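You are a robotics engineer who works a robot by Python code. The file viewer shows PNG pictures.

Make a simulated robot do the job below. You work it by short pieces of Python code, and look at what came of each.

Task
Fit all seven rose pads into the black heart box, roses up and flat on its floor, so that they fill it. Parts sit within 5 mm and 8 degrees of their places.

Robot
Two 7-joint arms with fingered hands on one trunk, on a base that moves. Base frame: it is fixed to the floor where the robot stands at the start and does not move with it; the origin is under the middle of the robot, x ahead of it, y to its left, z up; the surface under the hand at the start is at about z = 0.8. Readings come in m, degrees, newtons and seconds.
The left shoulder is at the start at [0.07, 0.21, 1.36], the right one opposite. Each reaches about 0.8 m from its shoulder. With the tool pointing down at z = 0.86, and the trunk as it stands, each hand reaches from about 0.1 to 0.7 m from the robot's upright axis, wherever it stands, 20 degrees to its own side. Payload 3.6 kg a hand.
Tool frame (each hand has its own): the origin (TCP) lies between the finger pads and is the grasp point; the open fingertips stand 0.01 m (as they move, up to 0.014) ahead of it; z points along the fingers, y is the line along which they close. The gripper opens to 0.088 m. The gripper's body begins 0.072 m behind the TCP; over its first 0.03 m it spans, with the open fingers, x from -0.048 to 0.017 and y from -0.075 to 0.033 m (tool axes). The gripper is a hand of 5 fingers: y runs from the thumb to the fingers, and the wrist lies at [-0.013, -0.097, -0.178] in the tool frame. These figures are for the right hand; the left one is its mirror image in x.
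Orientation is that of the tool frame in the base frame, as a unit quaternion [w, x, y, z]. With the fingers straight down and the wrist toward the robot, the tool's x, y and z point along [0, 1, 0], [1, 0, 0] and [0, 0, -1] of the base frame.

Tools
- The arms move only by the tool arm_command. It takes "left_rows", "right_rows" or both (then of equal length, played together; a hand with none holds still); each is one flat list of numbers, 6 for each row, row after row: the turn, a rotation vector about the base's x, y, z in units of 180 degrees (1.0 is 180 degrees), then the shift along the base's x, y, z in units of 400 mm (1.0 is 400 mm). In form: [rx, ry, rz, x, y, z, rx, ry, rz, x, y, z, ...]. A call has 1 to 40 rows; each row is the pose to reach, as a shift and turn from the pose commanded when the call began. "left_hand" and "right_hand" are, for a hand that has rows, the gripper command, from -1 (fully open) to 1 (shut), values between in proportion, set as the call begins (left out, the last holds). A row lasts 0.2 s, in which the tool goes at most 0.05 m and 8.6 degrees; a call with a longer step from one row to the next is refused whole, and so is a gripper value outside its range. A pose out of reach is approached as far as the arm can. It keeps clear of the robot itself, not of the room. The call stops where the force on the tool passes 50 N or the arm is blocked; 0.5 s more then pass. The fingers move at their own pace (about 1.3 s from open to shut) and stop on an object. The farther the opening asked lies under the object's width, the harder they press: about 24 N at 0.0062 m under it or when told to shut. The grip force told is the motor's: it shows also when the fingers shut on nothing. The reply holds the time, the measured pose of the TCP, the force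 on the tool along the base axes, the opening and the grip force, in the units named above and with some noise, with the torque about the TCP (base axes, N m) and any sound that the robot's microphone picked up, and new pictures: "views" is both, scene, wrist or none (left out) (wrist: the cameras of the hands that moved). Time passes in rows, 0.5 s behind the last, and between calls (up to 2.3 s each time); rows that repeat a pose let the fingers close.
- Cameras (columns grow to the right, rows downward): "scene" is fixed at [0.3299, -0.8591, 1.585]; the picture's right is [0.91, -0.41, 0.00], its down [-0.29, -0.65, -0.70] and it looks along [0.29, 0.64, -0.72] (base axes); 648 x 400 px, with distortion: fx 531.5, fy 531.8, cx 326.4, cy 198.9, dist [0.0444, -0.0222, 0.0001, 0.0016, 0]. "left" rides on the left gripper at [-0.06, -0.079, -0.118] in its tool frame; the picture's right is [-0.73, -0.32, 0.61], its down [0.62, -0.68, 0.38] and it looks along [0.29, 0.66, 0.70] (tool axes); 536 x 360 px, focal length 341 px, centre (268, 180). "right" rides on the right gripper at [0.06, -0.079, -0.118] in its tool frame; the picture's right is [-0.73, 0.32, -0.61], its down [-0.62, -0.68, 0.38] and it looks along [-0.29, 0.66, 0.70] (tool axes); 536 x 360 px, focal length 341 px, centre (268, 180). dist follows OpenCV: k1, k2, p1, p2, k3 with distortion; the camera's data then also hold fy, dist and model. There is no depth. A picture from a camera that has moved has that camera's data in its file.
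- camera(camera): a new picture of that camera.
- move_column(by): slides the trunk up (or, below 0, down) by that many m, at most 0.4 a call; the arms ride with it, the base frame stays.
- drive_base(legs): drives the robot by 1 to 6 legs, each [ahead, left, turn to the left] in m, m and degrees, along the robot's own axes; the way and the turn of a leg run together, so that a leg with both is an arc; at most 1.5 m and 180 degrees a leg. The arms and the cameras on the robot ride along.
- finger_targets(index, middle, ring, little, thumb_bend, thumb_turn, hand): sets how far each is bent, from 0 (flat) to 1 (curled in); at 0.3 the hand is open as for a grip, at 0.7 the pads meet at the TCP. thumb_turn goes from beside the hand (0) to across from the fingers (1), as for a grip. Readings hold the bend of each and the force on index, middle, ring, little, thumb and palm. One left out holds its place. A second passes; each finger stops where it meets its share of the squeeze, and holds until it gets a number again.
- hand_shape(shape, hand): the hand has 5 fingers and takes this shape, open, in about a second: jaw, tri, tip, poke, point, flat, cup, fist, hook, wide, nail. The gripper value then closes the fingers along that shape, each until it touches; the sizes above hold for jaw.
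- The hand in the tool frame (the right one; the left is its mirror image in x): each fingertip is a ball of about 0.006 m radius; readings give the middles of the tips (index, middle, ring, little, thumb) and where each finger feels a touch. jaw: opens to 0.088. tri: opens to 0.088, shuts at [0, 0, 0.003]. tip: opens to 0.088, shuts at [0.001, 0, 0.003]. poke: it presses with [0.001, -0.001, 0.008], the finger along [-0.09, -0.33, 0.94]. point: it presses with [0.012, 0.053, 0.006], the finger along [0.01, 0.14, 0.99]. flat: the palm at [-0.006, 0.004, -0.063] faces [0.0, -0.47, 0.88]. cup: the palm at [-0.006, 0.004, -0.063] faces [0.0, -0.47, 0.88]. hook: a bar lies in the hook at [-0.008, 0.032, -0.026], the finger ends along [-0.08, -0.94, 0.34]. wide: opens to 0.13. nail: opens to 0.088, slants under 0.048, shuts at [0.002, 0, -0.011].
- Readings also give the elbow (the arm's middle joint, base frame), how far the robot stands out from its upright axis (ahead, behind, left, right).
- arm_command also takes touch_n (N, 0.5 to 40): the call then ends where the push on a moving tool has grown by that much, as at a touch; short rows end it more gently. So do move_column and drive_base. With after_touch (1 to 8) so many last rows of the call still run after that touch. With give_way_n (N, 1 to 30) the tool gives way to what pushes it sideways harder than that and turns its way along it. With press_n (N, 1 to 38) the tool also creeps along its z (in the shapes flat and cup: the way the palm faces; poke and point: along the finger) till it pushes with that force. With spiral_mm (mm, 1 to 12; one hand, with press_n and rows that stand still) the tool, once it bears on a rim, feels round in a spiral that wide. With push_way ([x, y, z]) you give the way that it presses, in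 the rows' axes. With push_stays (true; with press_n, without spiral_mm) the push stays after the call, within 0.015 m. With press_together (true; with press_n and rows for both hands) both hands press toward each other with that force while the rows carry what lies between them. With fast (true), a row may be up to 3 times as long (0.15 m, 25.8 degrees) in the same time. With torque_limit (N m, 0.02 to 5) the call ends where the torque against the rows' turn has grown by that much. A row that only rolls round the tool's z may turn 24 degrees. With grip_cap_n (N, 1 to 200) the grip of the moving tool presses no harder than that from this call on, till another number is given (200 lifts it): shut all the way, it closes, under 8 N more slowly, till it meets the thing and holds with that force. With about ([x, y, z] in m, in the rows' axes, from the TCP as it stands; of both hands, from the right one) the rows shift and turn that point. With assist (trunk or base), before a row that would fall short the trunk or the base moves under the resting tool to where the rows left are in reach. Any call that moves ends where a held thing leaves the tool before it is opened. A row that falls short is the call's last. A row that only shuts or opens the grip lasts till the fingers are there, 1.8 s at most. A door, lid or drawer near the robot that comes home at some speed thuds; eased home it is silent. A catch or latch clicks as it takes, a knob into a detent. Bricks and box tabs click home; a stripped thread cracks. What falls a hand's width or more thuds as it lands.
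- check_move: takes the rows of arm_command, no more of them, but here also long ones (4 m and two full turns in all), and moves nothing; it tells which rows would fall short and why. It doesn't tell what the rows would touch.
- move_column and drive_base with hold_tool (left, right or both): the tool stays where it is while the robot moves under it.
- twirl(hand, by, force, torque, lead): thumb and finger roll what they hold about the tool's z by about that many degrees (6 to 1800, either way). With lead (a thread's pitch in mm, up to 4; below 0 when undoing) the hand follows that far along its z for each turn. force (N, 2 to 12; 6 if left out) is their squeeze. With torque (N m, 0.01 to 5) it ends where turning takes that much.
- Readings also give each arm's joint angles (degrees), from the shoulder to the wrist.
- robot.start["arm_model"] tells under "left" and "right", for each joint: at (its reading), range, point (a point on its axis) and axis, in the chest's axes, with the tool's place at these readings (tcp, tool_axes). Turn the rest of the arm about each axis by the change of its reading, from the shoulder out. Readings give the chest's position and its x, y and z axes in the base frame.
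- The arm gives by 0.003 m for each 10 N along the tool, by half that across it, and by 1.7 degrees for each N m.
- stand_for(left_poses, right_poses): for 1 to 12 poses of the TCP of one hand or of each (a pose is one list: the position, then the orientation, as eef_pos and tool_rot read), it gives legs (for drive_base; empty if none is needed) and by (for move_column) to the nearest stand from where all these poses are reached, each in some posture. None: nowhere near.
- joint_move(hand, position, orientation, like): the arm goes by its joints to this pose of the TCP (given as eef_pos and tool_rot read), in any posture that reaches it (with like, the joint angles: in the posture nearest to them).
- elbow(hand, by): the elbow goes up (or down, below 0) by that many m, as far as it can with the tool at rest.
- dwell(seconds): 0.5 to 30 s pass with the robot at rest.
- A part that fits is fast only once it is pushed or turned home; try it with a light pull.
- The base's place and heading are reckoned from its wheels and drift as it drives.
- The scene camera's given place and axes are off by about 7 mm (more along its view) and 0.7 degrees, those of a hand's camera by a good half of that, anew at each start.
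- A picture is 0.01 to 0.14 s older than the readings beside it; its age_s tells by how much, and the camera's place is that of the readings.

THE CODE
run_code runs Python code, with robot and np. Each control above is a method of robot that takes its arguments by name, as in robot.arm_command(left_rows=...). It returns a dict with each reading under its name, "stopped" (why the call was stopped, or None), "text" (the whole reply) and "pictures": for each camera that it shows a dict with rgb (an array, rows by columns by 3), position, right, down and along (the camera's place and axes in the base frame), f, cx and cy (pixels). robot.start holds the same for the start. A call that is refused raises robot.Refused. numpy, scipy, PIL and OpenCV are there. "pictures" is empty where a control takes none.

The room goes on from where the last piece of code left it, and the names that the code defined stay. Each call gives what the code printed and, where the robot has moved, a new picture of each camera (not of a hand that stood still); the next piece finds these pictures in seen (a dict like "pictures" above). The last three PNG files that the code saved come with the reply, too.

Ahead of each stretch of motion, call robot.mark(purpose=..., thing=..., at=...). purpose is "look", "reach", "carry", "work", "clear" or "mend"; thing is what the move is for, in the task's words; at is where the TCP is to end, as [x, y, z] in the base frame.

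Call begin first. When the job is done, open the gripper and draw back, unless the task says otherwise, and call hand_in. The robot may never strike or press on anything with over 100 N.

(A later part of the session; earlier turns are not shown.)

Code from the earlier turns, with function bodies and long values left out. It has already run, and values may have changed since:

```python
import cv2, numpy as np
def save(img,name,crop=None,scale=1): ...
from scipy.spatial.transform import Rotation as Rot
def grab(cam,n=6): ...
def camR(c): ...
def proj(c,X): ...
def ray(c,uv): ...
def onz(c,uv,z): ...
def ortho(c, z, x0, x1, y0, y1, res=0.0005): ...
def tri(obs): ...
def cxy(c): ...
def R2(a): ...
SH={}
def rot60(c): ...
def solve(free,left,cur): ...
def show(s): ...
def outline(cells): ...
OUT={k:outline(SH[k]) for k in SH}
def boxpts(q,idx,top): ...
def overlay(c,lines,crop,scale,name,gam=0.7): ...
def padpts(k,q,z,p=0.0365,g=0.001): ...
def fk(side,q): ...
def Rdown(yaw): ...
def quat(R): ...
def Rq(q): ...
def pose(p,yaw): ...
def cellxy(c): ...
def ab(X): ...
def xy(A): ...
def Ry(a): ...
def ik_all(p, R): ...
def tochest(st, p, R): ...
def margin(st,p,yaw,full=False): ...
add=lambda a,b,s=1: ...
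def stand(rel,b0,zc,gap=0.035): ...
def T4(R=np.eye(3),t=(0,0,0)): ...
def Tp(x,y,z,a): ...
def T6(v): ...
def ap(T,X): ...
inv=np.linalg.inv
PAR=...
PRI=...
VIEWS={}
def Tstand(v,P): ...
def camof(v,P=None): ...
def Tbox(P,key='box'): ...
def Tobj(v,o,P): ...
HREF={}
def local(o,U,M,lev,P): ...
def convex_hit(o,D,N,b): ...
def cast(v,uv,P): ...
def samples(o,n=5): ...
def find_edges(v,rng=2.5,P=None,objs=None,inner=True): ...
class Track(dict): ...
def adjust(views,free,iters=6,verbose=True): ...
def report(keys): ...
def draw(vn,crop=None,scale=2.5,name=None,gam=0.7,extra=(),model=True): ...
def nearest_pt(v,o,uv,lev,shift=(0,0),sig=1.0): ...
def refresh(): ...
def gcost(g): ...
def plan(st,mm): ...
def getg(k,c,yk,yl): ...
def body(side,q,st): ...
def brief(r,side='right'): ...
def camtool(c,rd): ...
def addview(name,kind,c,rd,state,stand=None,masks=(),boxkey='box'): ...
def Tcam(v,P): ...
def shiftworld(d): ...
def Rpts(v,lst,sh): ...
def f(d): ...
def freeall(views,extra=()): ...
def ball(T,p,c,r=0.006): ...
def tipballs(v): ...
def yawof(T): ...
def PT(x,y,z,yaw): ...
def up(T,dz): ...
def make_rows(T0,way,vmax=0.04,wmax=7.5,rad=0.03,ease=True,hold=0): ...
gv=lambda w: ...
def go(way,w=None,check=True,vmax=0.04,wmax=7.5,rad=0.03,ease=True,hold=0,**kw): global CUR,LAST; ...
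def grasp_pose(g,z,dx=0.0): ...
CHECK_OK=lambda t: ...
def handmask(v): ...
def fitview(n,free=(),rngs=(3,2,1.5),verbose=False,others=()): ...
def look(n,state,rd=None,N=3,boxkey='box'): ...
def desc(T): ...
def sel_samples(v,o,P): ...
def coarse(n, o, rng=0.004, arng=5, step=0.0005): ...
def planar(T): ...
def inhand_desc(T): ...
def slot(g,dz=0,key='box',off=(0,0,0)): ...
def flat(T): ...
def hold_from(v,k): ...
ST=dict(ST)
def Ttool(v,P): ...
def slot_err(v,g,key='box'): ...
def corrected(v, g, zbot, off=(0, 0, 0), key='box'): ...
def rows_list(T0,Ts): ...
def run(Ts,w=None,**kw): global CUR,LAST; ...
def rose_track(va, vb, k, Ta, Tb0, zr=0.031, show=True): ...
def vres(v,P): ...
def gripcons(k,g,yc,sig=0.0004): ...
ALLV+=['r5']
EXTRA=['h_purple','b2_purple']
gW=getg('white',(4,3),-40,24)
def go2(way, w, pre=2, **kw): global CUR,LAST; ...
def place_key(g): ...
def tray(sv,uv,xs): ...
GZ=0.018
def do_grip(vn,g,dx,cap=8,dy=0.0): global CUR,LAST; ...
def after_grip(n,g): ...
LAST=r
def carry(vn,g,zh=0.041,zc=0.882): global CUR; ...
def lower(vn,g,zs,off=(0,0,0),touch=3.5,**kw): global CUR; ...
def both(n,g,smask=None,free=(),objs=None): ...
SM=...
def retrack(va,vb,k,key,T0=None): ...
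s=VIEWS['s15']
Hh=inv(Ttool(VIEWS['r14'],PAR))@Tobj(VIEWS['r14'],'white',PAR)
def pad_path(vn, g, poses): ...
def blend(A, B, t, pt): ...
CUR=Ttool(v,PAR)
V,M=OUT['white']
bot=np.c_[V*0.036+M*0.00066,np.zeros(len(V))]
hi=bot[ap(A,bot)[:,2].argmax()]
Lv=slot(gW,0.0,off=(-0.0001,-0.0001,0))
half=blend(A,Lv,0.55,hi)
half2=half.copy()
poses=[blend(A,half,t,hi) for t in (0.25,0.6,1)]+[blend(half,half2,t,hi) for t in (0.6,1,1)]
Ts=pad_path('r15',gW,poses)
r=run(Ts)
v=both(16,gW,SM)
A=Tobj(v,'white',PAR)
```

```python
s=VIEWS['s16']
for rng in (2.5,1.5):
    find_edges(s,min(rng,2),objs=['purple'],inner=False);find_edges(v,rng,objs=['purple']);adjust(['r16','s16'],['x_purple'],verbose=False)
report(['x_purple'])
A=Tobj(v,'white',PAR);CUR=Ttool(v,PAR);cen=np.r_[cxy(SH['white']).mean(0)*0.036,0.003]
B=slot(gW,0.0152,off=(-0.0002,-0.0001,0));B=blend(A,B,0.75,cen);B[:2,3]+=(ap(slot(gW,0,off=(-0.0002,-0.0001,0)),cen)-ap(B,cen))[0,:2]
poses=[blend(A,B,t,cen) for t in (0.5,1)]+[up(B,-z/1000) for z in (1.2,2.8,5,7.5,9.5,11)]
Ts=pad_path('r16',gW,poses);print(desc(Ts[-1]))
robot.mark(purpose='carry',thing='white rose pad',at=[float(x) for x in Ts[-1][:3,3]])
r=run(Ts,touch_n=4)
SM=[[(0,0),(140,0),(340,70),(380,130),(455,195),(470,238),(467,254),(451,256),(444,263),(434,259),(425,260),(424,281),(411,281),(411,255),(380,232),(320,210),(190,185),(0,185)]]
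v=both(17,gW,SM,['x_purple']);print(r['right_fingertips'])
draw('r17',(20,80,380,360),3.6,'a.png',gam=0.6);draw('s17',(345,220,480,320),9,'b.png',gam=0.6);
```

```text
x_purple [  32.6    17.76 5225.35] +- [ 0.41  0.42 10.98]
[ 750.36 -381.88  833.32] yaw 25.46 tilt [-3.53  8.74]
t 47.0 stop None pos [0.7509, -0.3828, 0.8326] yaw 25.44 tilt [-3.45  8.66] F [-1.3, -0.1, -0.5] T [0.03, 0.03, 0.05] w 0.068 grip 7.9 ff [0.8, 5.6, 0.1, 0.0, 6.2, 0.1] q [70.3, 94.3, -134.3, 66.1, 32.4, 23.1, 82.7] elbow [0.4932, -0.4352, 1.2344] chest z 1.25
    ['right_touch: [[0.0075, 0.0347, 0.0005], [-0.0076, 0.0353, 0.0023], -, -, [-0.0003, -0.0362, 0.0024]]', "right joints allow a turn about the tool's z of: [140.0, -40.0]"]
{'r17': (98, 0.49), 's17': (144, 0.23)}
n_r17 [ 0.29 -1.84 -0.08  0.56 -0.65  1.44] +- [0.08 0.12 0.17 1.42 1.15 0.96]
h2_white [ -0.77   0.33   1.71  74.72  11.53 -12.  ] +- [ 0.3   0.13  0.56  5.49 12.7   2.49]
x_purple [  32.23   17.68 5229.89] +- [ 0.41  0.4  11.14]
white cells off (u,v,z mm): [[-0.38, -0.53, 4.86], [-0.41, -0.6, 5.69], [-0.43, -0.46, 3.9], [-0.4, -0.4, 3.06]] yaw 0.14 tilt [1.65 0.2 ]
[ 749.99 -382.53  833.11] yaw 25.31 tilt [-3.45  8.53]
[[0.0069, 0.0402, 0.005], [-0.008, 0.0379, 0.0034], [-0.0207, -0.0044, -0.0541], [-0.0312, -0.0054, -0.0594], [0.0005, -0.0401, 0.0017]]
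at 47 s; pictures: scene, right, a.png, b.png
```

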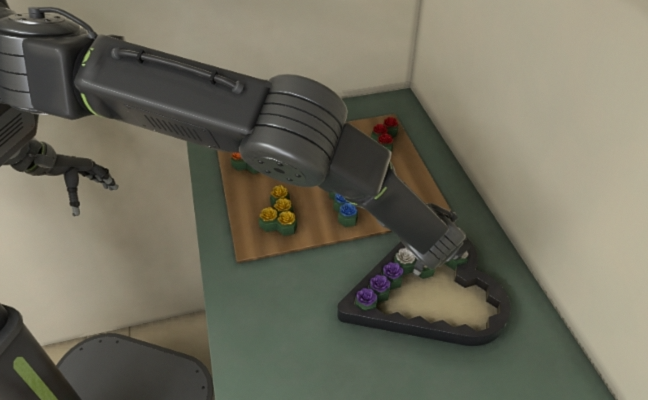

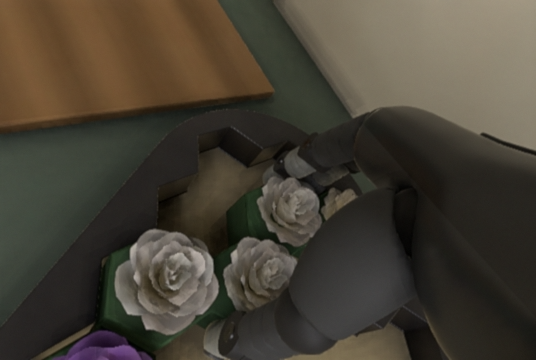

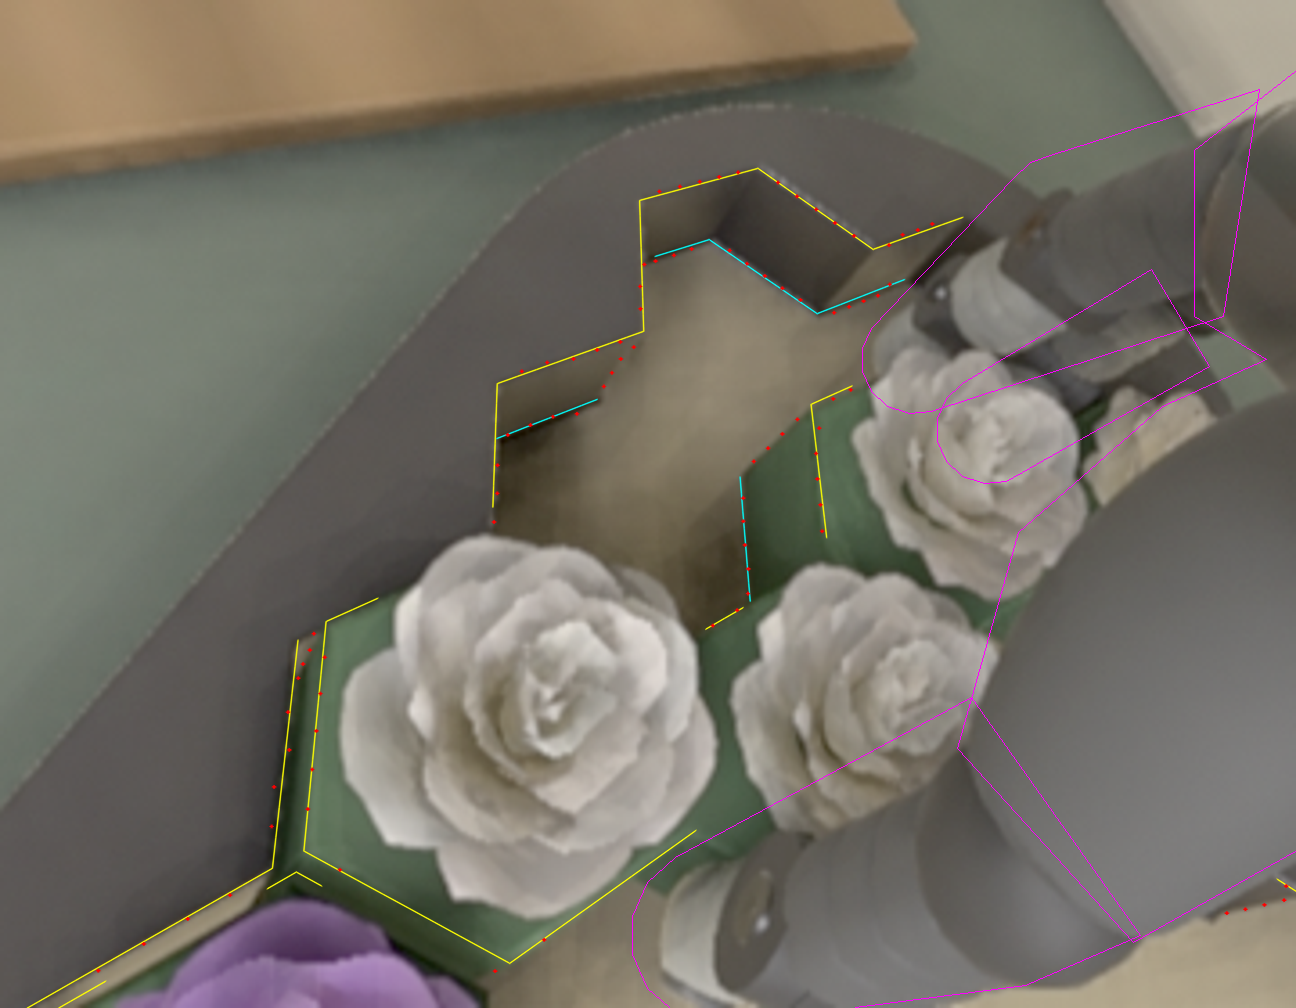

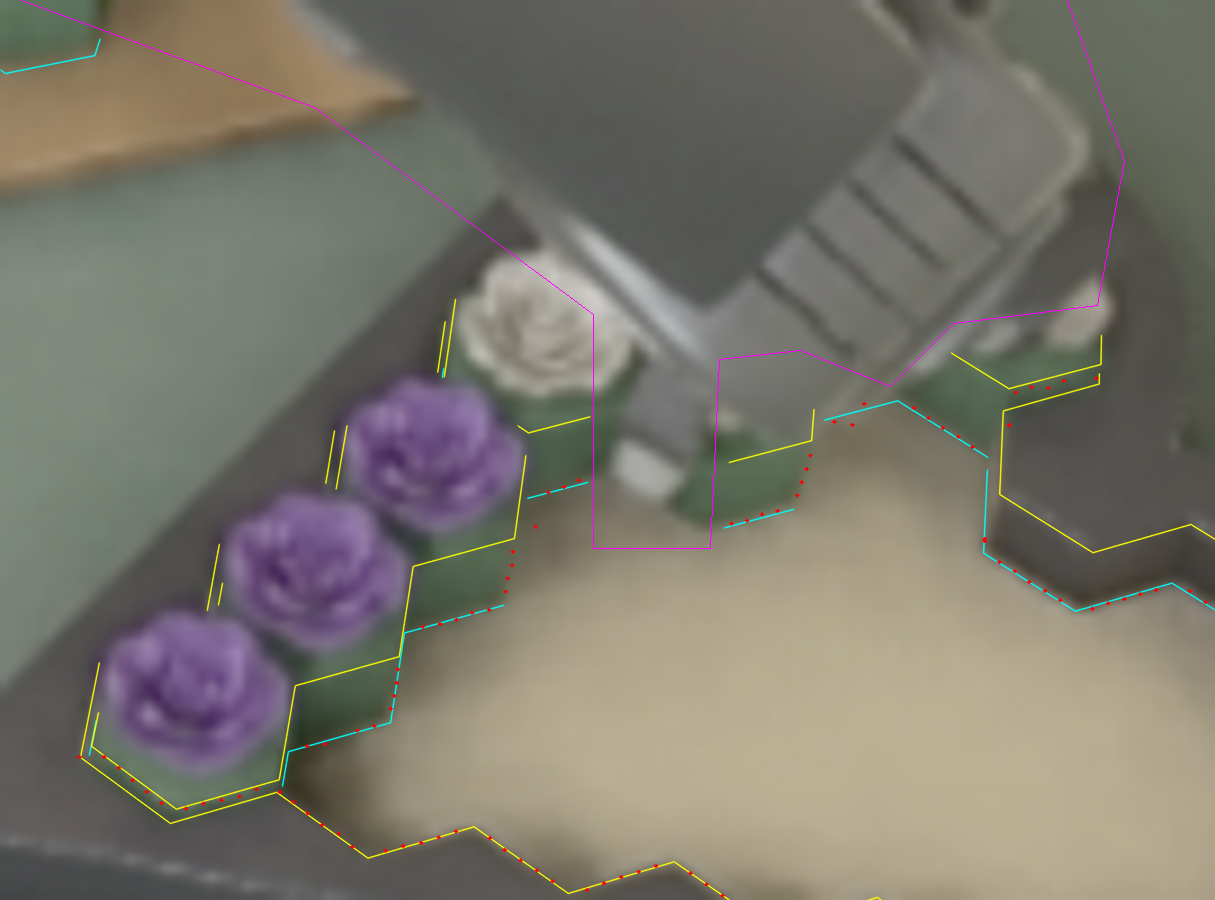

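```python
r=lower('r17',gW,(3.6,2.4,1.4,0.7,0.3),(0.0,0.0001,0),touch=4,grip_cap_n=3)
v=both(18,gW,SM,['x_purple']);print(r['right_fingertips'])
draw('r18',(20,80,380,360),3.6,'a.png',gam=0.6);
gB=getg('blue',(4,2),80,24);refresh();print(gB['pk'],gB['yk'],gB['yl'],gB['lat'],gB['lon'],gB['loc'])
```

```text
t 48.4 stop None pos [0.7511, -0.3821, 0.8285] yaw 24.87 tilt [-3.31  8.62] F [-0.6, -0.5, 1.9] T [0.0, 0.02, 0.0] w 0.0734 grip 3.4 ff [0.0, 2.4, 0.0, 0.0, 3.1, 0.0] q [70.5, 93.6, -135.6, 65.9, 35.5, 23.0, 80.9] elbow [0.4893, -0.4314, 1.2308] chest z 1.25
    ['right_touch: [-, [-0.0081, 0.0346, 0.0031], -, -, [0.0009, -0.0367, 0.0004]]', "right joints allow a turn about the tool's z of: [150.0, -40.0]"]
{'r18': (96, 0.35), 's18': (155, 0.22)}
n_r18 [-0.23 -1.42 -0.81  0.83 -1.22  1.3 ] +- [0.06 0.1  0.16 1.41 1.12 0.85]
h2_white [ -1.14  -0.23   0.86  44.42   9.41 -10.62] +- [ 0.31  0.17  0.6   6.54 13.31  4.04]
x_purple [  32.11   17.69 5231.3 ] +- [ 0.41  0.37 11.12]
white cells off (u,v,z mm): [[-0.33, 0.17, 0.57], [-0.22, 0.36, 0.33], [-0.23, -0.01, 0.24], [-0.33, -0.19, 0.48]] yaw -0.34 tilt [0.09 0.92]
[ 749.9  -381.35  829.65] yaw 24.76 tilt [-3.37  8.59]
[[0.0081, 0.0426, 0.0038], [-0.008, 0.0379, 0.0034], [-0.0214, -0.0054, -0.0526], [-0.0314, -0.0062, -0.0563], [-0.0001, -0.0417, 0.0028]]
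[ 0.706 -0.14 ] 81.44831725759354 25.23327354723199 23.382685902179844 -40.5 [0.0312 0.054 ]
at 48 s; pictures: scene, right, a.png
```

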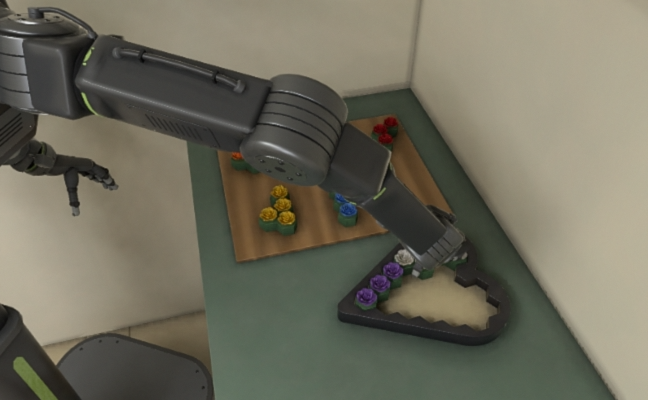

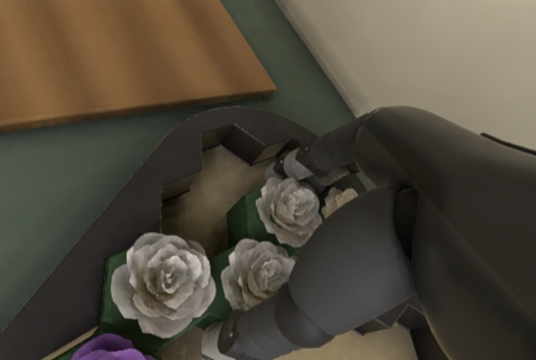

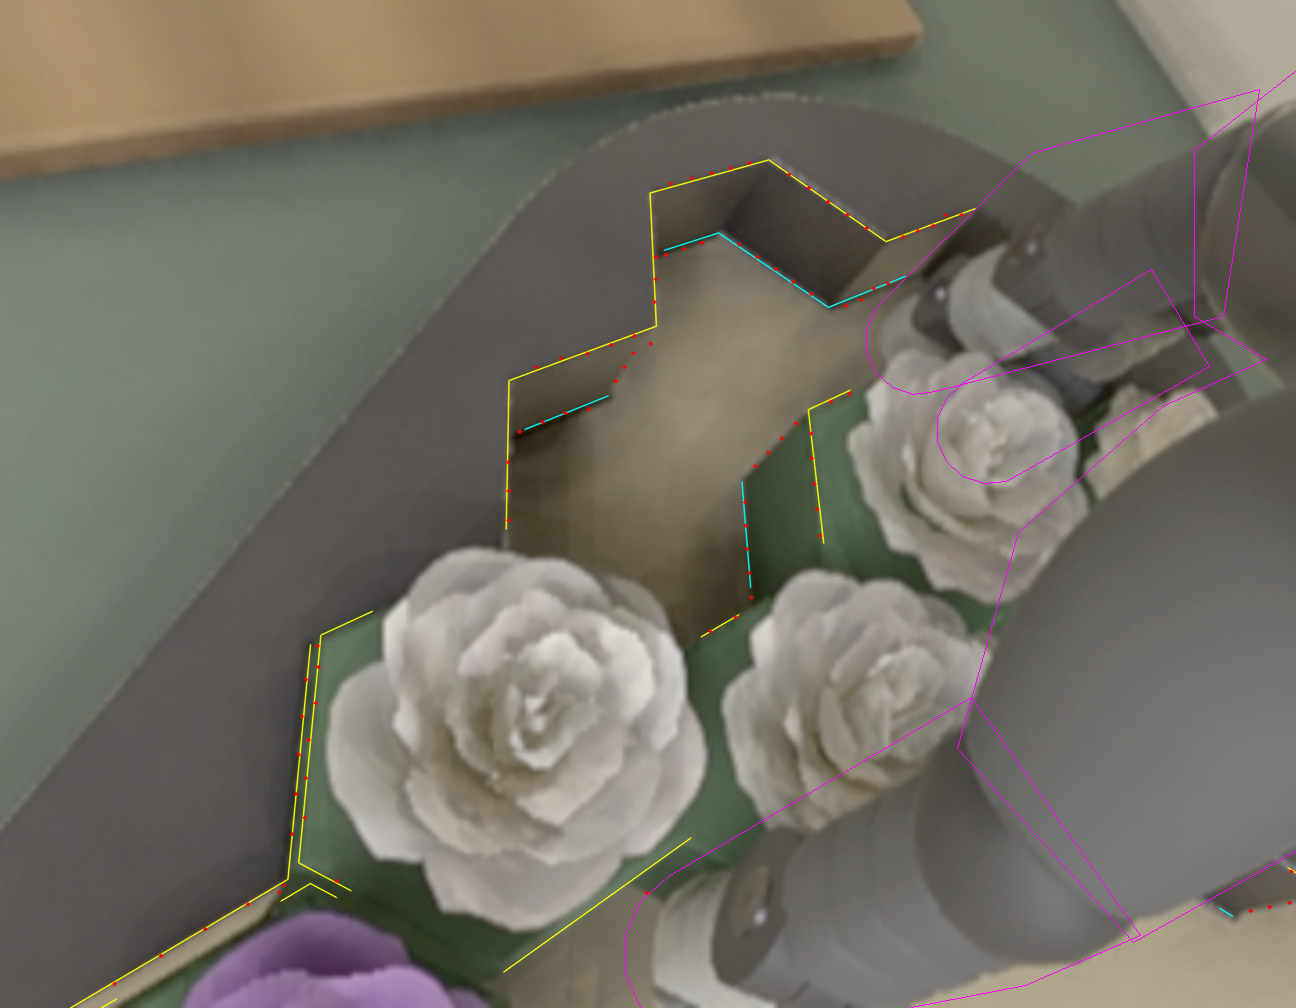

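```python
CUR=Ttool(VIEWS['r18'],PAR);A=inv(Tbox(PAR))@Tobj(VIEWS['r18'],'white',PAR);place_key(gW);PAR['x_white'][:2]=planar(A)[:2]
Tb_=grasp_pose(gB,0.868,-0.001)
robot.mark(purpose='reach',thing='blue rose pad',at=[float(x) for x in up(Tb_,-0.04)[:3,3]])
r=go2([up(CUR,0.052),up(Tb_,0.014),Tb_],0.083,rad=0.014)
if r:
    print(r['right_fingertips']);v=look('r19',ST);fitview('r19');report(['n_r19']);print(desc(Ttool(v,PAR)));draw('r19',None,2.2,'a.png',extra=tipballs(v));
    c,_=grab('scene',5);s=addview('s19','scene',c,LAST,ST,masks=[]);draw('s19',(325,210,525,360),6,'b.png');
```

```text
15 rows t 52.9 stop None pos [0.707, -0.1411, 0.8657] yaw 81.74 tilt [-0.01 -0.11] F [0.3, 0.4, -0.1] T [0.01, 0.01, -0.02] w 0.0815 grip 0.1 ff [0.1, 0.0, 0.0, 0.0, 0.0, 0.1] q [48.5, 85.0, -84.2, 83.3, -45.9, 29.6, 111.9] elbow [0.5259, -0.3925, 1.2173] chest z 1.2499
    ["right joints allow a turn about the tool's z of: [10.0, -60.0]"]
[[0.0069, 0.0455, 0.0046], [-0.0063, 0.048, 0.0031], [-0.0205, -0.0047, -0.0455], [-0.031, -0.0065, -0.0528], [0.0003, -0.048, 0.002]]
{'r19': (120, 0.29)}
n_r19 [-0.11  0.12 -0.23 -0.07 -0.99  1.3 ] +- [0.08 0.12 0.25 1.3  1.38 0.54]
[ 708.41 -139.28  866.17] yaw 81.70 tilt [-0.24  0.02]
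at 53 s; pictures: scene, right, a.png, b.png
```

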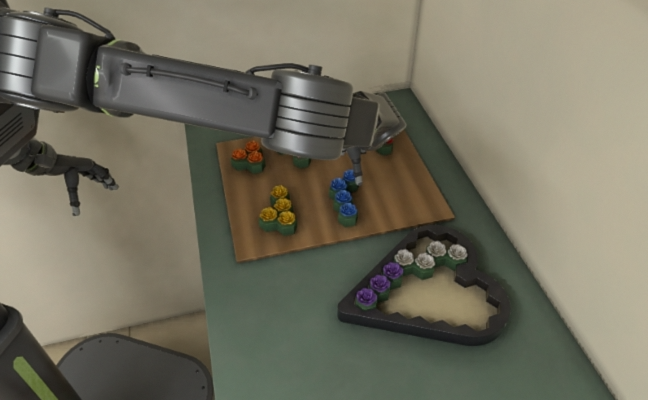

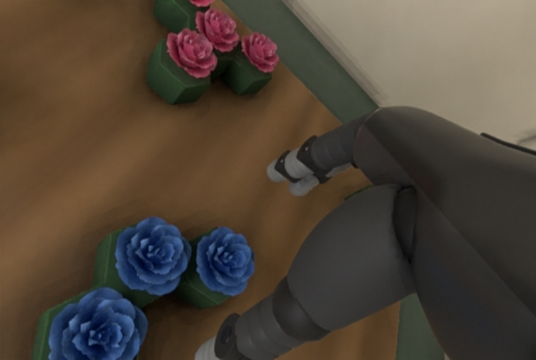

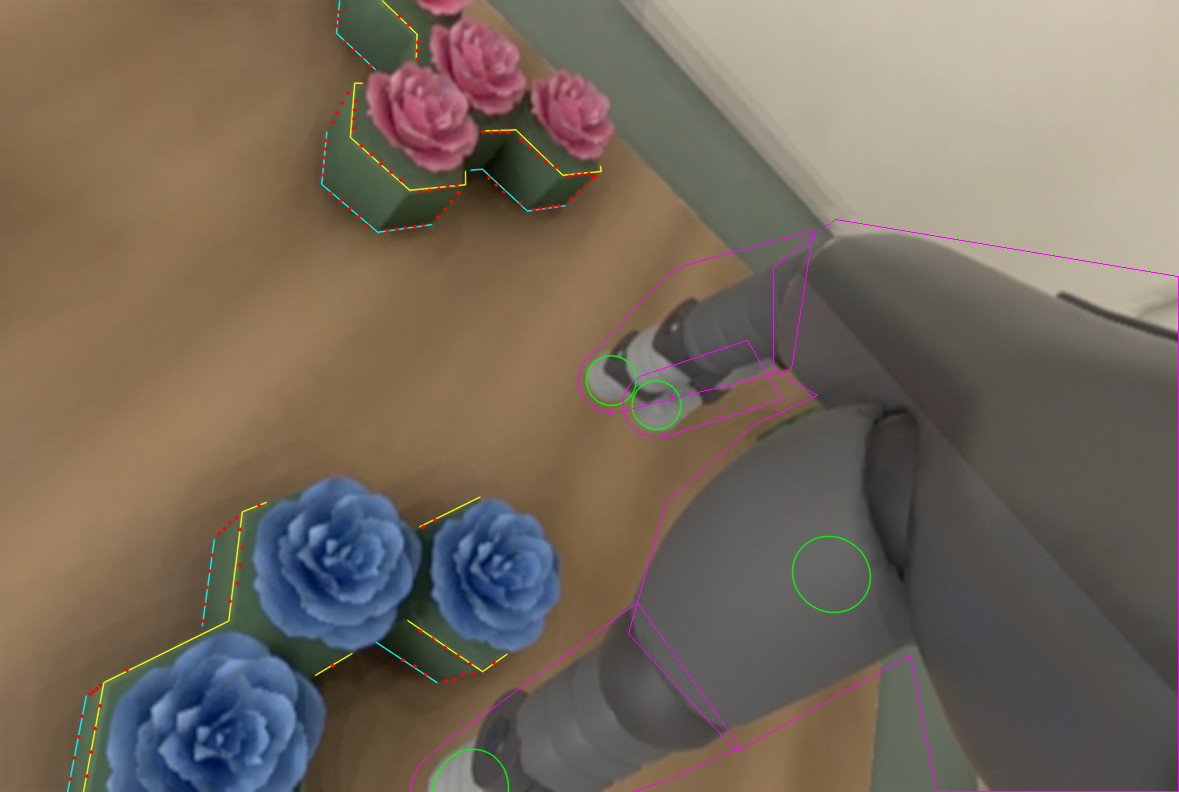

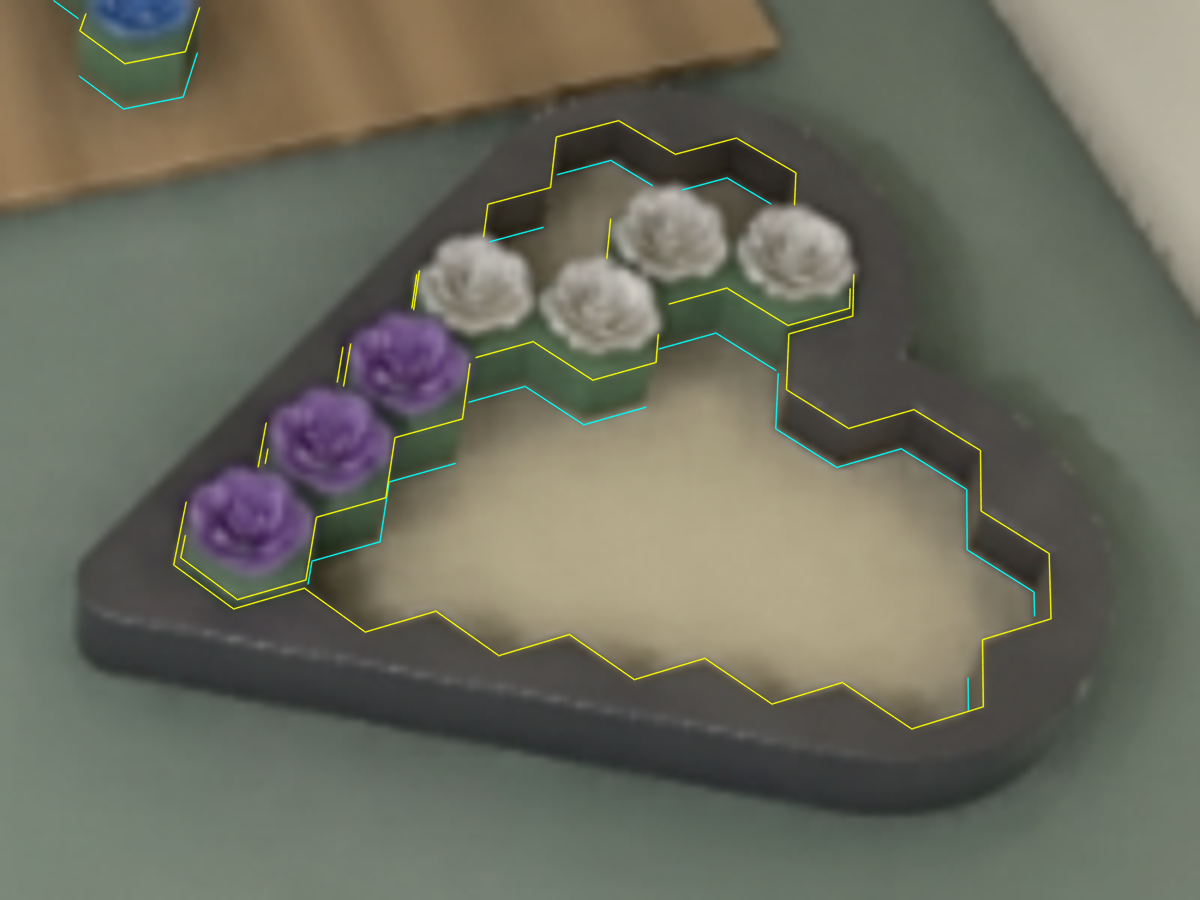

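```python
s=VIEWS['s19'];s['masks']=[[(0,0),(140,0),(410,80),(410,140),(366,160),(366,192),(348,190),(345,162),(270,160),(0,170)]]
find_edges(s,1.5,objs=['box','purple','white'],inner=False);adjust(['s19'],['x_purple','x_white']);print([(k,((PAR[k]-PRI[k][0])*1000).round(2)) for k in ('x_purple','x_white')])
ALLV.append('r19');adjust(ALLV,freeall(ALLV,EXTRA),verbose=False);report(['right','zb','b_blue','n_r19']);refresh()
def do_grip(vn,g,dx,cap=10,dy=0.0,w=None,gz=None):
    global CUR,LAST
    k=g['k'];CUR=Ttool(VIEWS[vn],PAR);Tg=grasp_pose(g,PAR['zb'][0]+(gz or GZ),dx)@T4(t=(0,dy,0));print('from',desc(CUR),'to',desc(Tg))
    robot.mark(purpose='reach',thing=k+' rose pad',at=[float(x) for x in Tg[:3,3]])
    Tm=Tg.copy();Tm[2,3]=CUR[2,3]-0.012
    r=go([Tm,Tg],w=w,vmax=0.014,rad=0.005)
    if r is None or r['stopped']: return None
    r=robot.arm_command(right_rows=[0.]*6*4,right_hand=1.0,grip_cap_n=cap);LAST=r;brief(r);print(r['right_fingertips']);return r
r=do_grip('r19',gB,-0.001,10,w=0.05)
if r: v=after_grip('r20',gB);draw('r20',(20,100,400,360),3.5,'a.png',extra=tipballs(v),gam=0.6)
```

```text
{'s19': (174, 0.21)}
[('x_purple', array([ 0.8 , -0.3 , -9.98])), ('x_white', array([-0.1 ,  1.03, -4.9 ]))]
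right [-0.67 -1.6   2.82 -4.49 -2.46 -3.48] +- [0.31 0.33 0.54 1.3  1.11 1.42]
zb [809.29] +- [0.6]
b_blue [ 667.15 -188.83 -148.89] +- [0.38 0.34 2.2 ]
n_r19 [-0.09  0.07 -0.24 -0.18 -0.91  0.83] +- [0.37 0.42 0.37 1.33 1.4  0.91]
from [ 708.38 -139.32  866.18] yaw 81.73 tilt [-0.25  0.03] to [ 706.98 -140.2   827.29] yaw 81.47 tilt [0. 0.]
5 rows t 54.5 stop None pos [0.7069, -0.1413, 0.8287] yaw 81.40 tilt [0. 0.] F [0.3, 0.2, 0.6] T [0.01, 0.0, 0.01] w 0.0503 grip 0.1 ff [0.1, 0.1, 0.0, 0.0, 0.1, 0.0] q [43.9, 80.6, -84.2, 78.1, -38.8, 26.8, 103.8] elbow [0.5273, -0.3783, 1.1926] chest z 1.2499
    ["right joints allow a turn about the tool's z of: [10.0, -60.0]"]
t 56.5 stop None pos [0.7069, -0.1412, 0.8288] yaw 81.40 tilt [ 0.11 -0.01] F [0.0, 0.3, -0.4] T [-0.02, 0.01, 0.05] w 0.0303 grip 9.9 ff [4.3, 4.8, 0.0, 0.0, 9.1, 0.0] q [43.9, 80.6, -84.2, 78.1, -38.8, 26.8, 103.8] elbow [0.5247, -0.3794, 1.1948] chest z 1.2499
    ['right_touch: [[0.0069, 0.0162, 0.0028], [-0.0082, 0.016, 0.0037], -, -, [0.0005, -0.0186, 0.0012]]', "right joints allow a turn about the tool's z of: [10.0, -60.0]"]
[[0.0065, 0.0206, 0.0028], [-0.0074, 0.0206, 0.0029], [-0.0214, -0.006, -0.0522], [-0.0301, -0.0061, -0.0561], [0.0002, -0.0235, 0.002]]
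coarse blue 22 0.06 [-1.  -1.5] -0.5
{'r20': (92, 0.31)}
[ 707.29 -140.63  828.25] yaw 81.36 tilt [-0.01  0.03]
b_blue [ 667.15 -188.83 -148.89] +- [0.38 0.34 2.2 ]
b2_blue [ 666.41 -190.23 -163.45] +- [0.25 0.34 2.8 ]
n_r20 [-0.69 -0.26 -0.85 -0.22  0.02  0.58] +- [0.18 0.36 0.32 1.36 1.42 1.29]
pad in tool: [ 32.96 -55.19  18.94] yaw -179.28 tilt [0.02 0.03] grip point [[ 1.1  -1.59 18.96]]
at 57 s; pictures: scene, right, a.png
```

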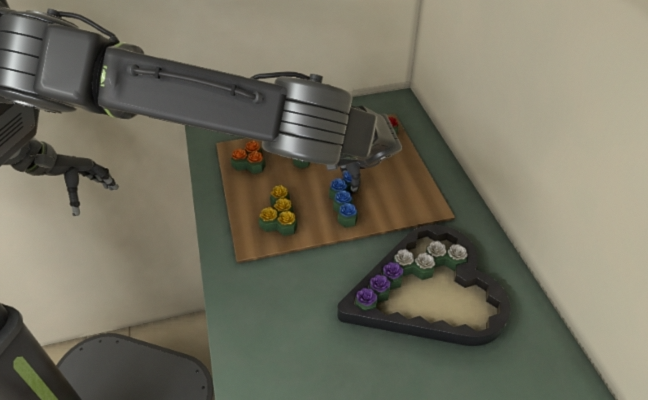

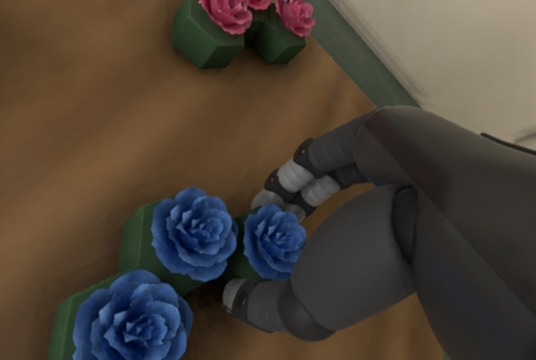

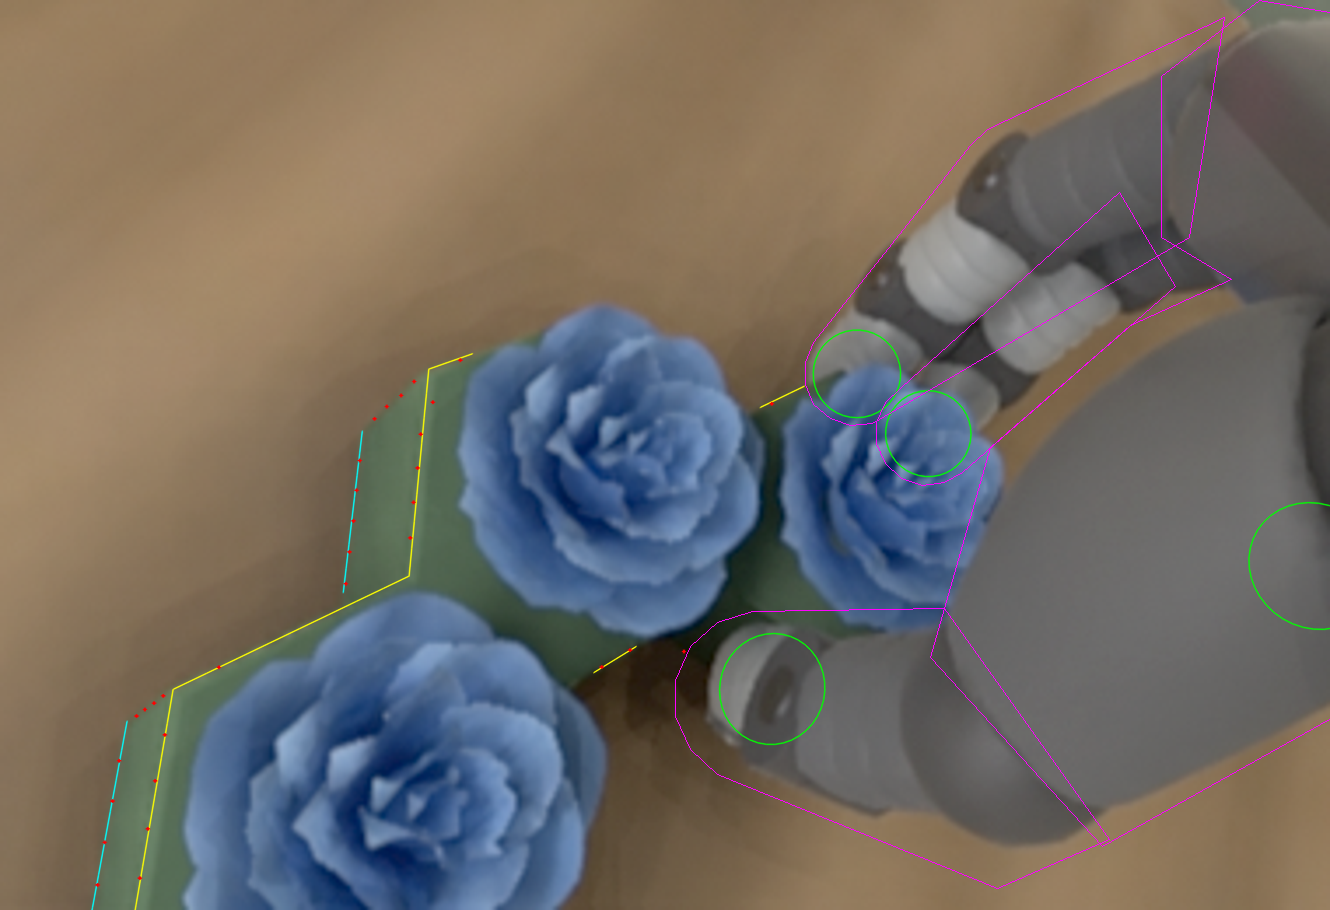

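```python
PAR['cs']=np.zeros(1);PRI['cs']=(np.zeros(1),np.array([0.002]));PAR['cb']=np.array([0.0004])
def _vres(v,P):
    c=camof(v,P);out=[np.zeros(0)]
    for o,e in (v['E'] or {}).items():
        s=e['s'];X=local(o,s[:,:2],s[:,2:4],s[:,4],P)
        if v['kind']=='scene' and o!='box': X[:,2]+=P['cs'][0]*(s[:,4]==0)
        uv=proj(c,ap(Tobj(v,o,P),X));out.append(((uv-e['uv'])*e['n']).sum(1)*e['w']/0.5)
    for o,fn,uv,sig in v['pts']: out.append((proj(c,ap(Tobj(v,o,P),fn(P)))-uv).ravel()/sig)
    return np.concatenate(out)
def Tobj(v,o,P):
    if o=='box': return Tbox(P,v['boxkey'])
    if o=='tool': return Ttool(v,P)
    key=v['state'][o];q=P[key]
    if key[0]=='b': return Tp(q[0],q[1],P['zb'][0],q[2])
    if key[0]=='x': return Tbox(P,v['boxkey'])@Tp(q[0],q[1],P['cb'][0],q[2])
    if key[0]=='h': return Ttool(v,P)@HREF[key]@T6(q)
VIEWS['r20']['cons']=[gripcons('blue',gB,-0.0013,0.0005)]
ALLV+=['r20','s19','r13','s13'];EXTRA+=['cs','b2_blue','x_purple','x_white','h_white']
PAR['x0_purple']=PAR['x_purple'].copy();PRI['x0_purple']=PRI['x_purple'];EXTRA.append('x0_purple')
for n in ('r13','s13'): VIEWS[n]['state']['purple']='x0_purple'
adjust(ALLV,freeall(ALLV,EXTRA),verbose=False);report(['right','zb','zf','cs','g','gw','h','box','b2_blue'])
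def placed():
    for k in ST:
        if ST[k][0]=='x':
            q,q0=PAR[ST[k]],PRI[ST[k]][0];C=cxy(SH[k])*0.036
            print(k,((C@R2(q[2]).T+q[:2]-C@R2(q0[2]).T-q0[:2])*1000).round(2).tolist(),'yaw %.2f'%np.degrees(q[2]-q0[2]))
placed()
def carry(vn,g,zh=0.041,zc=0.882,off=(0,0,0)):
    global CUR
    k=g['k'];ST[k]=hold_from(VIEWS[vn],k);PRI[ST[k]]=(np.zeros(6),np.array([.002,.002,.001,.03,.03,.03]));CUR=Ttool(VIEWS[vn],PAR)
    Th=flat(slot(g,zh,off=off)@inv(HREF['h_'+k]));print('hover',desc(Th))
    robot.mark(purpose='carry',thing=k+' rose pad',at=[float(x) for x in up(Th,-zh)[:3,3]])
    r=go([up(CUR,zc-CUR[2,3]),up(Th,max(0.004,zc-Th[2,3])),Th],rad=0.012,hold=1)
    if r: print(r['right_fingertips'])
    return r
r=carry('r20',gB,0.043,0.884,off=(0.001,-0.0007,np.radians(-0.7)))
if r:
    v=look('r21',ST);draw('r21',None,2.5,'a.png',gam=0.6);
    c,_=grab('scene',5);s=addview('s21','scene',c,LAST,ST,masks=[]);s['toolview']='r21';draw('s21',(345,220,480,320),9,'b.png',gam=0.6)
```

```text
right [-0.71 -1.5   2.75 -3.89 -2.69 -4.95] +- [0.3  0.31 0.45 1.2  1.04 1.27]
zb [809.3] +- [0.51]
zf [811.29] +- [0.54]
cs [0.31] +- [0.28]
g [0.67] +- [0.03]
gw [0.29] +- [0.05]
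h [22.28] +- [0.1]
box [ 606.27 -415.96  -80.89] +- [0.48 0.46 1.69]
b2_blue [ 666.39 -190.15 -161.79] +- [0.41 0.44 3.21]
purple [[0.52, -0.79], [0.7, -1.11], [0.33, -0.46]] yaw -0.59
white [[-0.53, 0.51], [-0.43, 0.67], [-0.43, 0.35], [-0.53, 0.19]] yaw -0.29
hover [ 733.4  -427.91  873.18] yaw 25.30 tilt [0. 0.]
13 rows t 59.4 stop None pos [0.7321, -0.4303, 0.8739] yaw 25.16 tilt [-0.12 -0.19] F [-0.3, -0.5, 0.3] T [0.01, 0.02, 0.02] w 0.03 grip 9.9 ff [4.4, 4.8, 0.1, 0.0, 9.1, 0.0] q [67.9, 108.2, -121.5, 78.4, -3.6, 12.5, 103.4] elbow [0.4438, -0.4774, 1.2612] chest z 1.2485
    ['right_touch: [[0.0073, 0.0166, 0.0035], [-0.0068, 0.0163, 0.0037], -, -, [0.0004, -0.0188, 0.002]]', "right joints allow a turn about the tool's z of: [130.0, -60.0]"]
[[0.0065, 0.0206, 0.0028], [-0.0074, 0.0206, 0.0029], [-0.0209, -0.0046, -0.054], [-0.0316, -0.006, -0.0592], [0.0002, -0.0235, 0.002]]
at 59 s; pictures: scene, right, a.png, b.png
```

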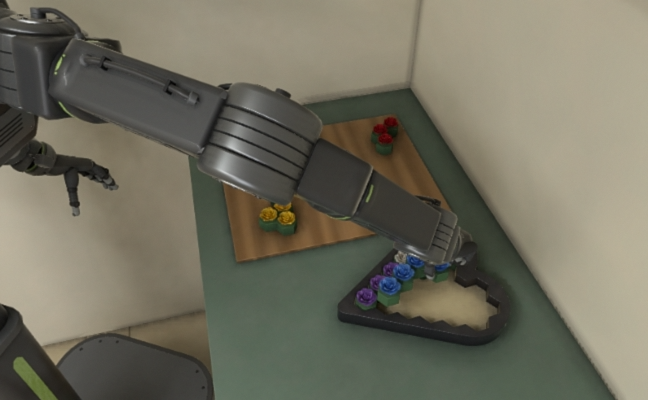

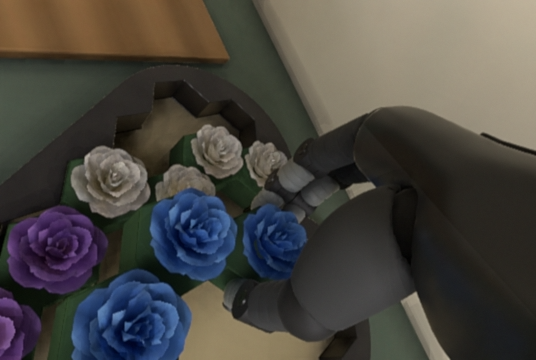

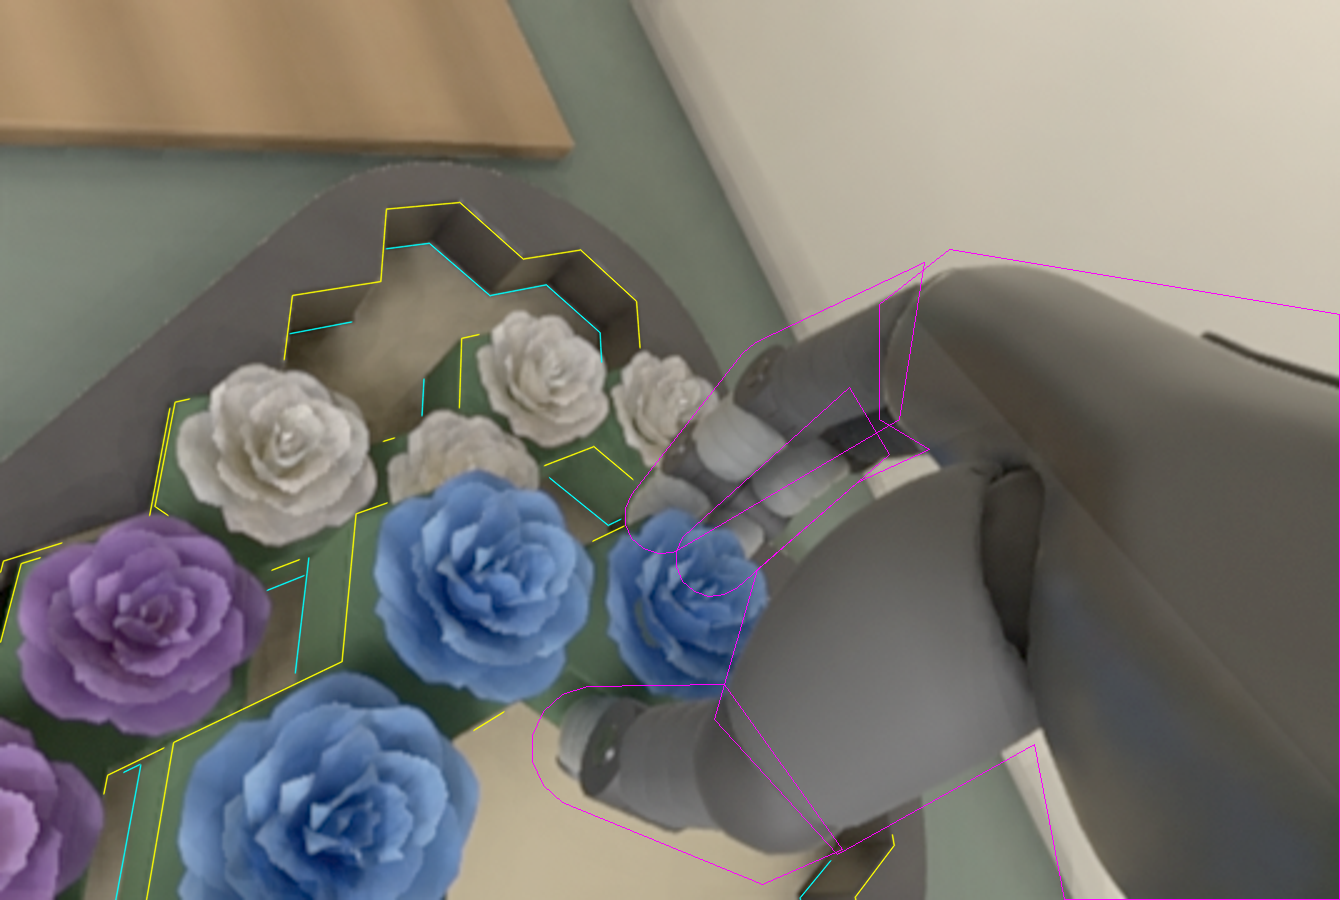

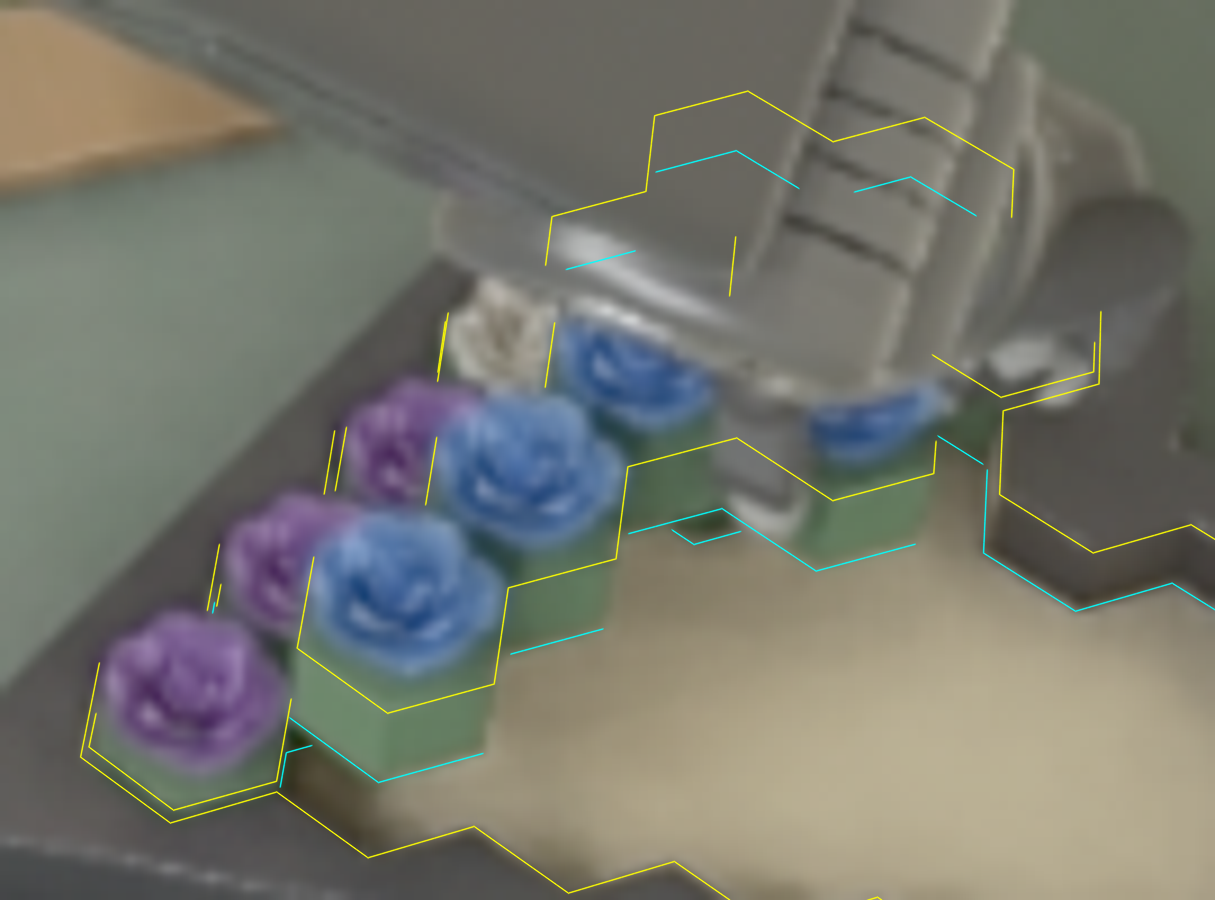

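```python
def refit(n,g,free=(),rngs=(4,2.5,1.5),key=None):
    k=g['k'];key=key or ST[k];v=VIEWS['r%d'%n];s=VIEWS.get('s%d'%n);vs=['r%d'%n]+(['s%d'%n] if s else [])
    for rng in rngs:
        find_edges(v,rng,inner=rng<2)
        if s: find_edges(s,min(rng,2),objs=['box']+[o for o in ST if ST[o][0]!='b'],inner=False)
        adjust(vs,['n_r%d'%n,key],verbose=False)
    adjust(vs+list(REFV),['n_r%d'%n,key]+list(free));report(['n_r%d'%n,key]);slot_err(v,g);placed();print(desc(Ttool(v,PAR)));return v
REFV=['s19']
def smask(dy,dx=0): return [[(0,0),(140,0),(340,90),(385,160),(462,205),(480,240+dy),(468,268+dy),(450,266+dy),(436,266+dy),(435,282+dy),(423,282+dy),(423,262+dy),(392,250+dy),(370,233+dy),(320,205),(190,175),(0,150)]]
s['masks']=smask(0)
v=refit(21,gB,['x_purple','x_white'])
draw('r21',(0,60,380,360),3.5,'a.png',gam=0.6);draw('s21',(345,240,470,320),10,'b.png',gam=0.6);
```

```text
{'r21': (129, 0.34), 's21': (139, 0.19), 's19': (174, 0.22)}
n_r21 [-0.33 -0.43 -0.31 -0.02 -0.32 -0.57] +- [0.12 0.18 0.22 1.27 1.37 1.14]
h_blue [  0.2    0.03   0.06   0.19 -26.78  -1.19] +- [0.15 0.24 0.47 7.43 8.34 2.99]
blue cells off (u,v,z mm): [[0.16, -1.9, 42.85], [0.14, -2.79, 43.62], [0.41, -2.35, 42.81], [-0.1, -1.46, 42.89]] yaw -0.82 tilt [-0.69  1.37]
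purple [[-0.05, -0.64], [0.28, -1.23], [-0.39, -0.04]] yaw -1.09
white [[-0.61, 0.5], [-0.47, 0.73], [-0.47, 0.26], [-0.61, 0.02]] yaw -0.44
[ 732.37 -428.93  872.89] yaw 25.25 tilt [-0.05  0.  ]
at 59 s; pictures: a.png, b.png
```

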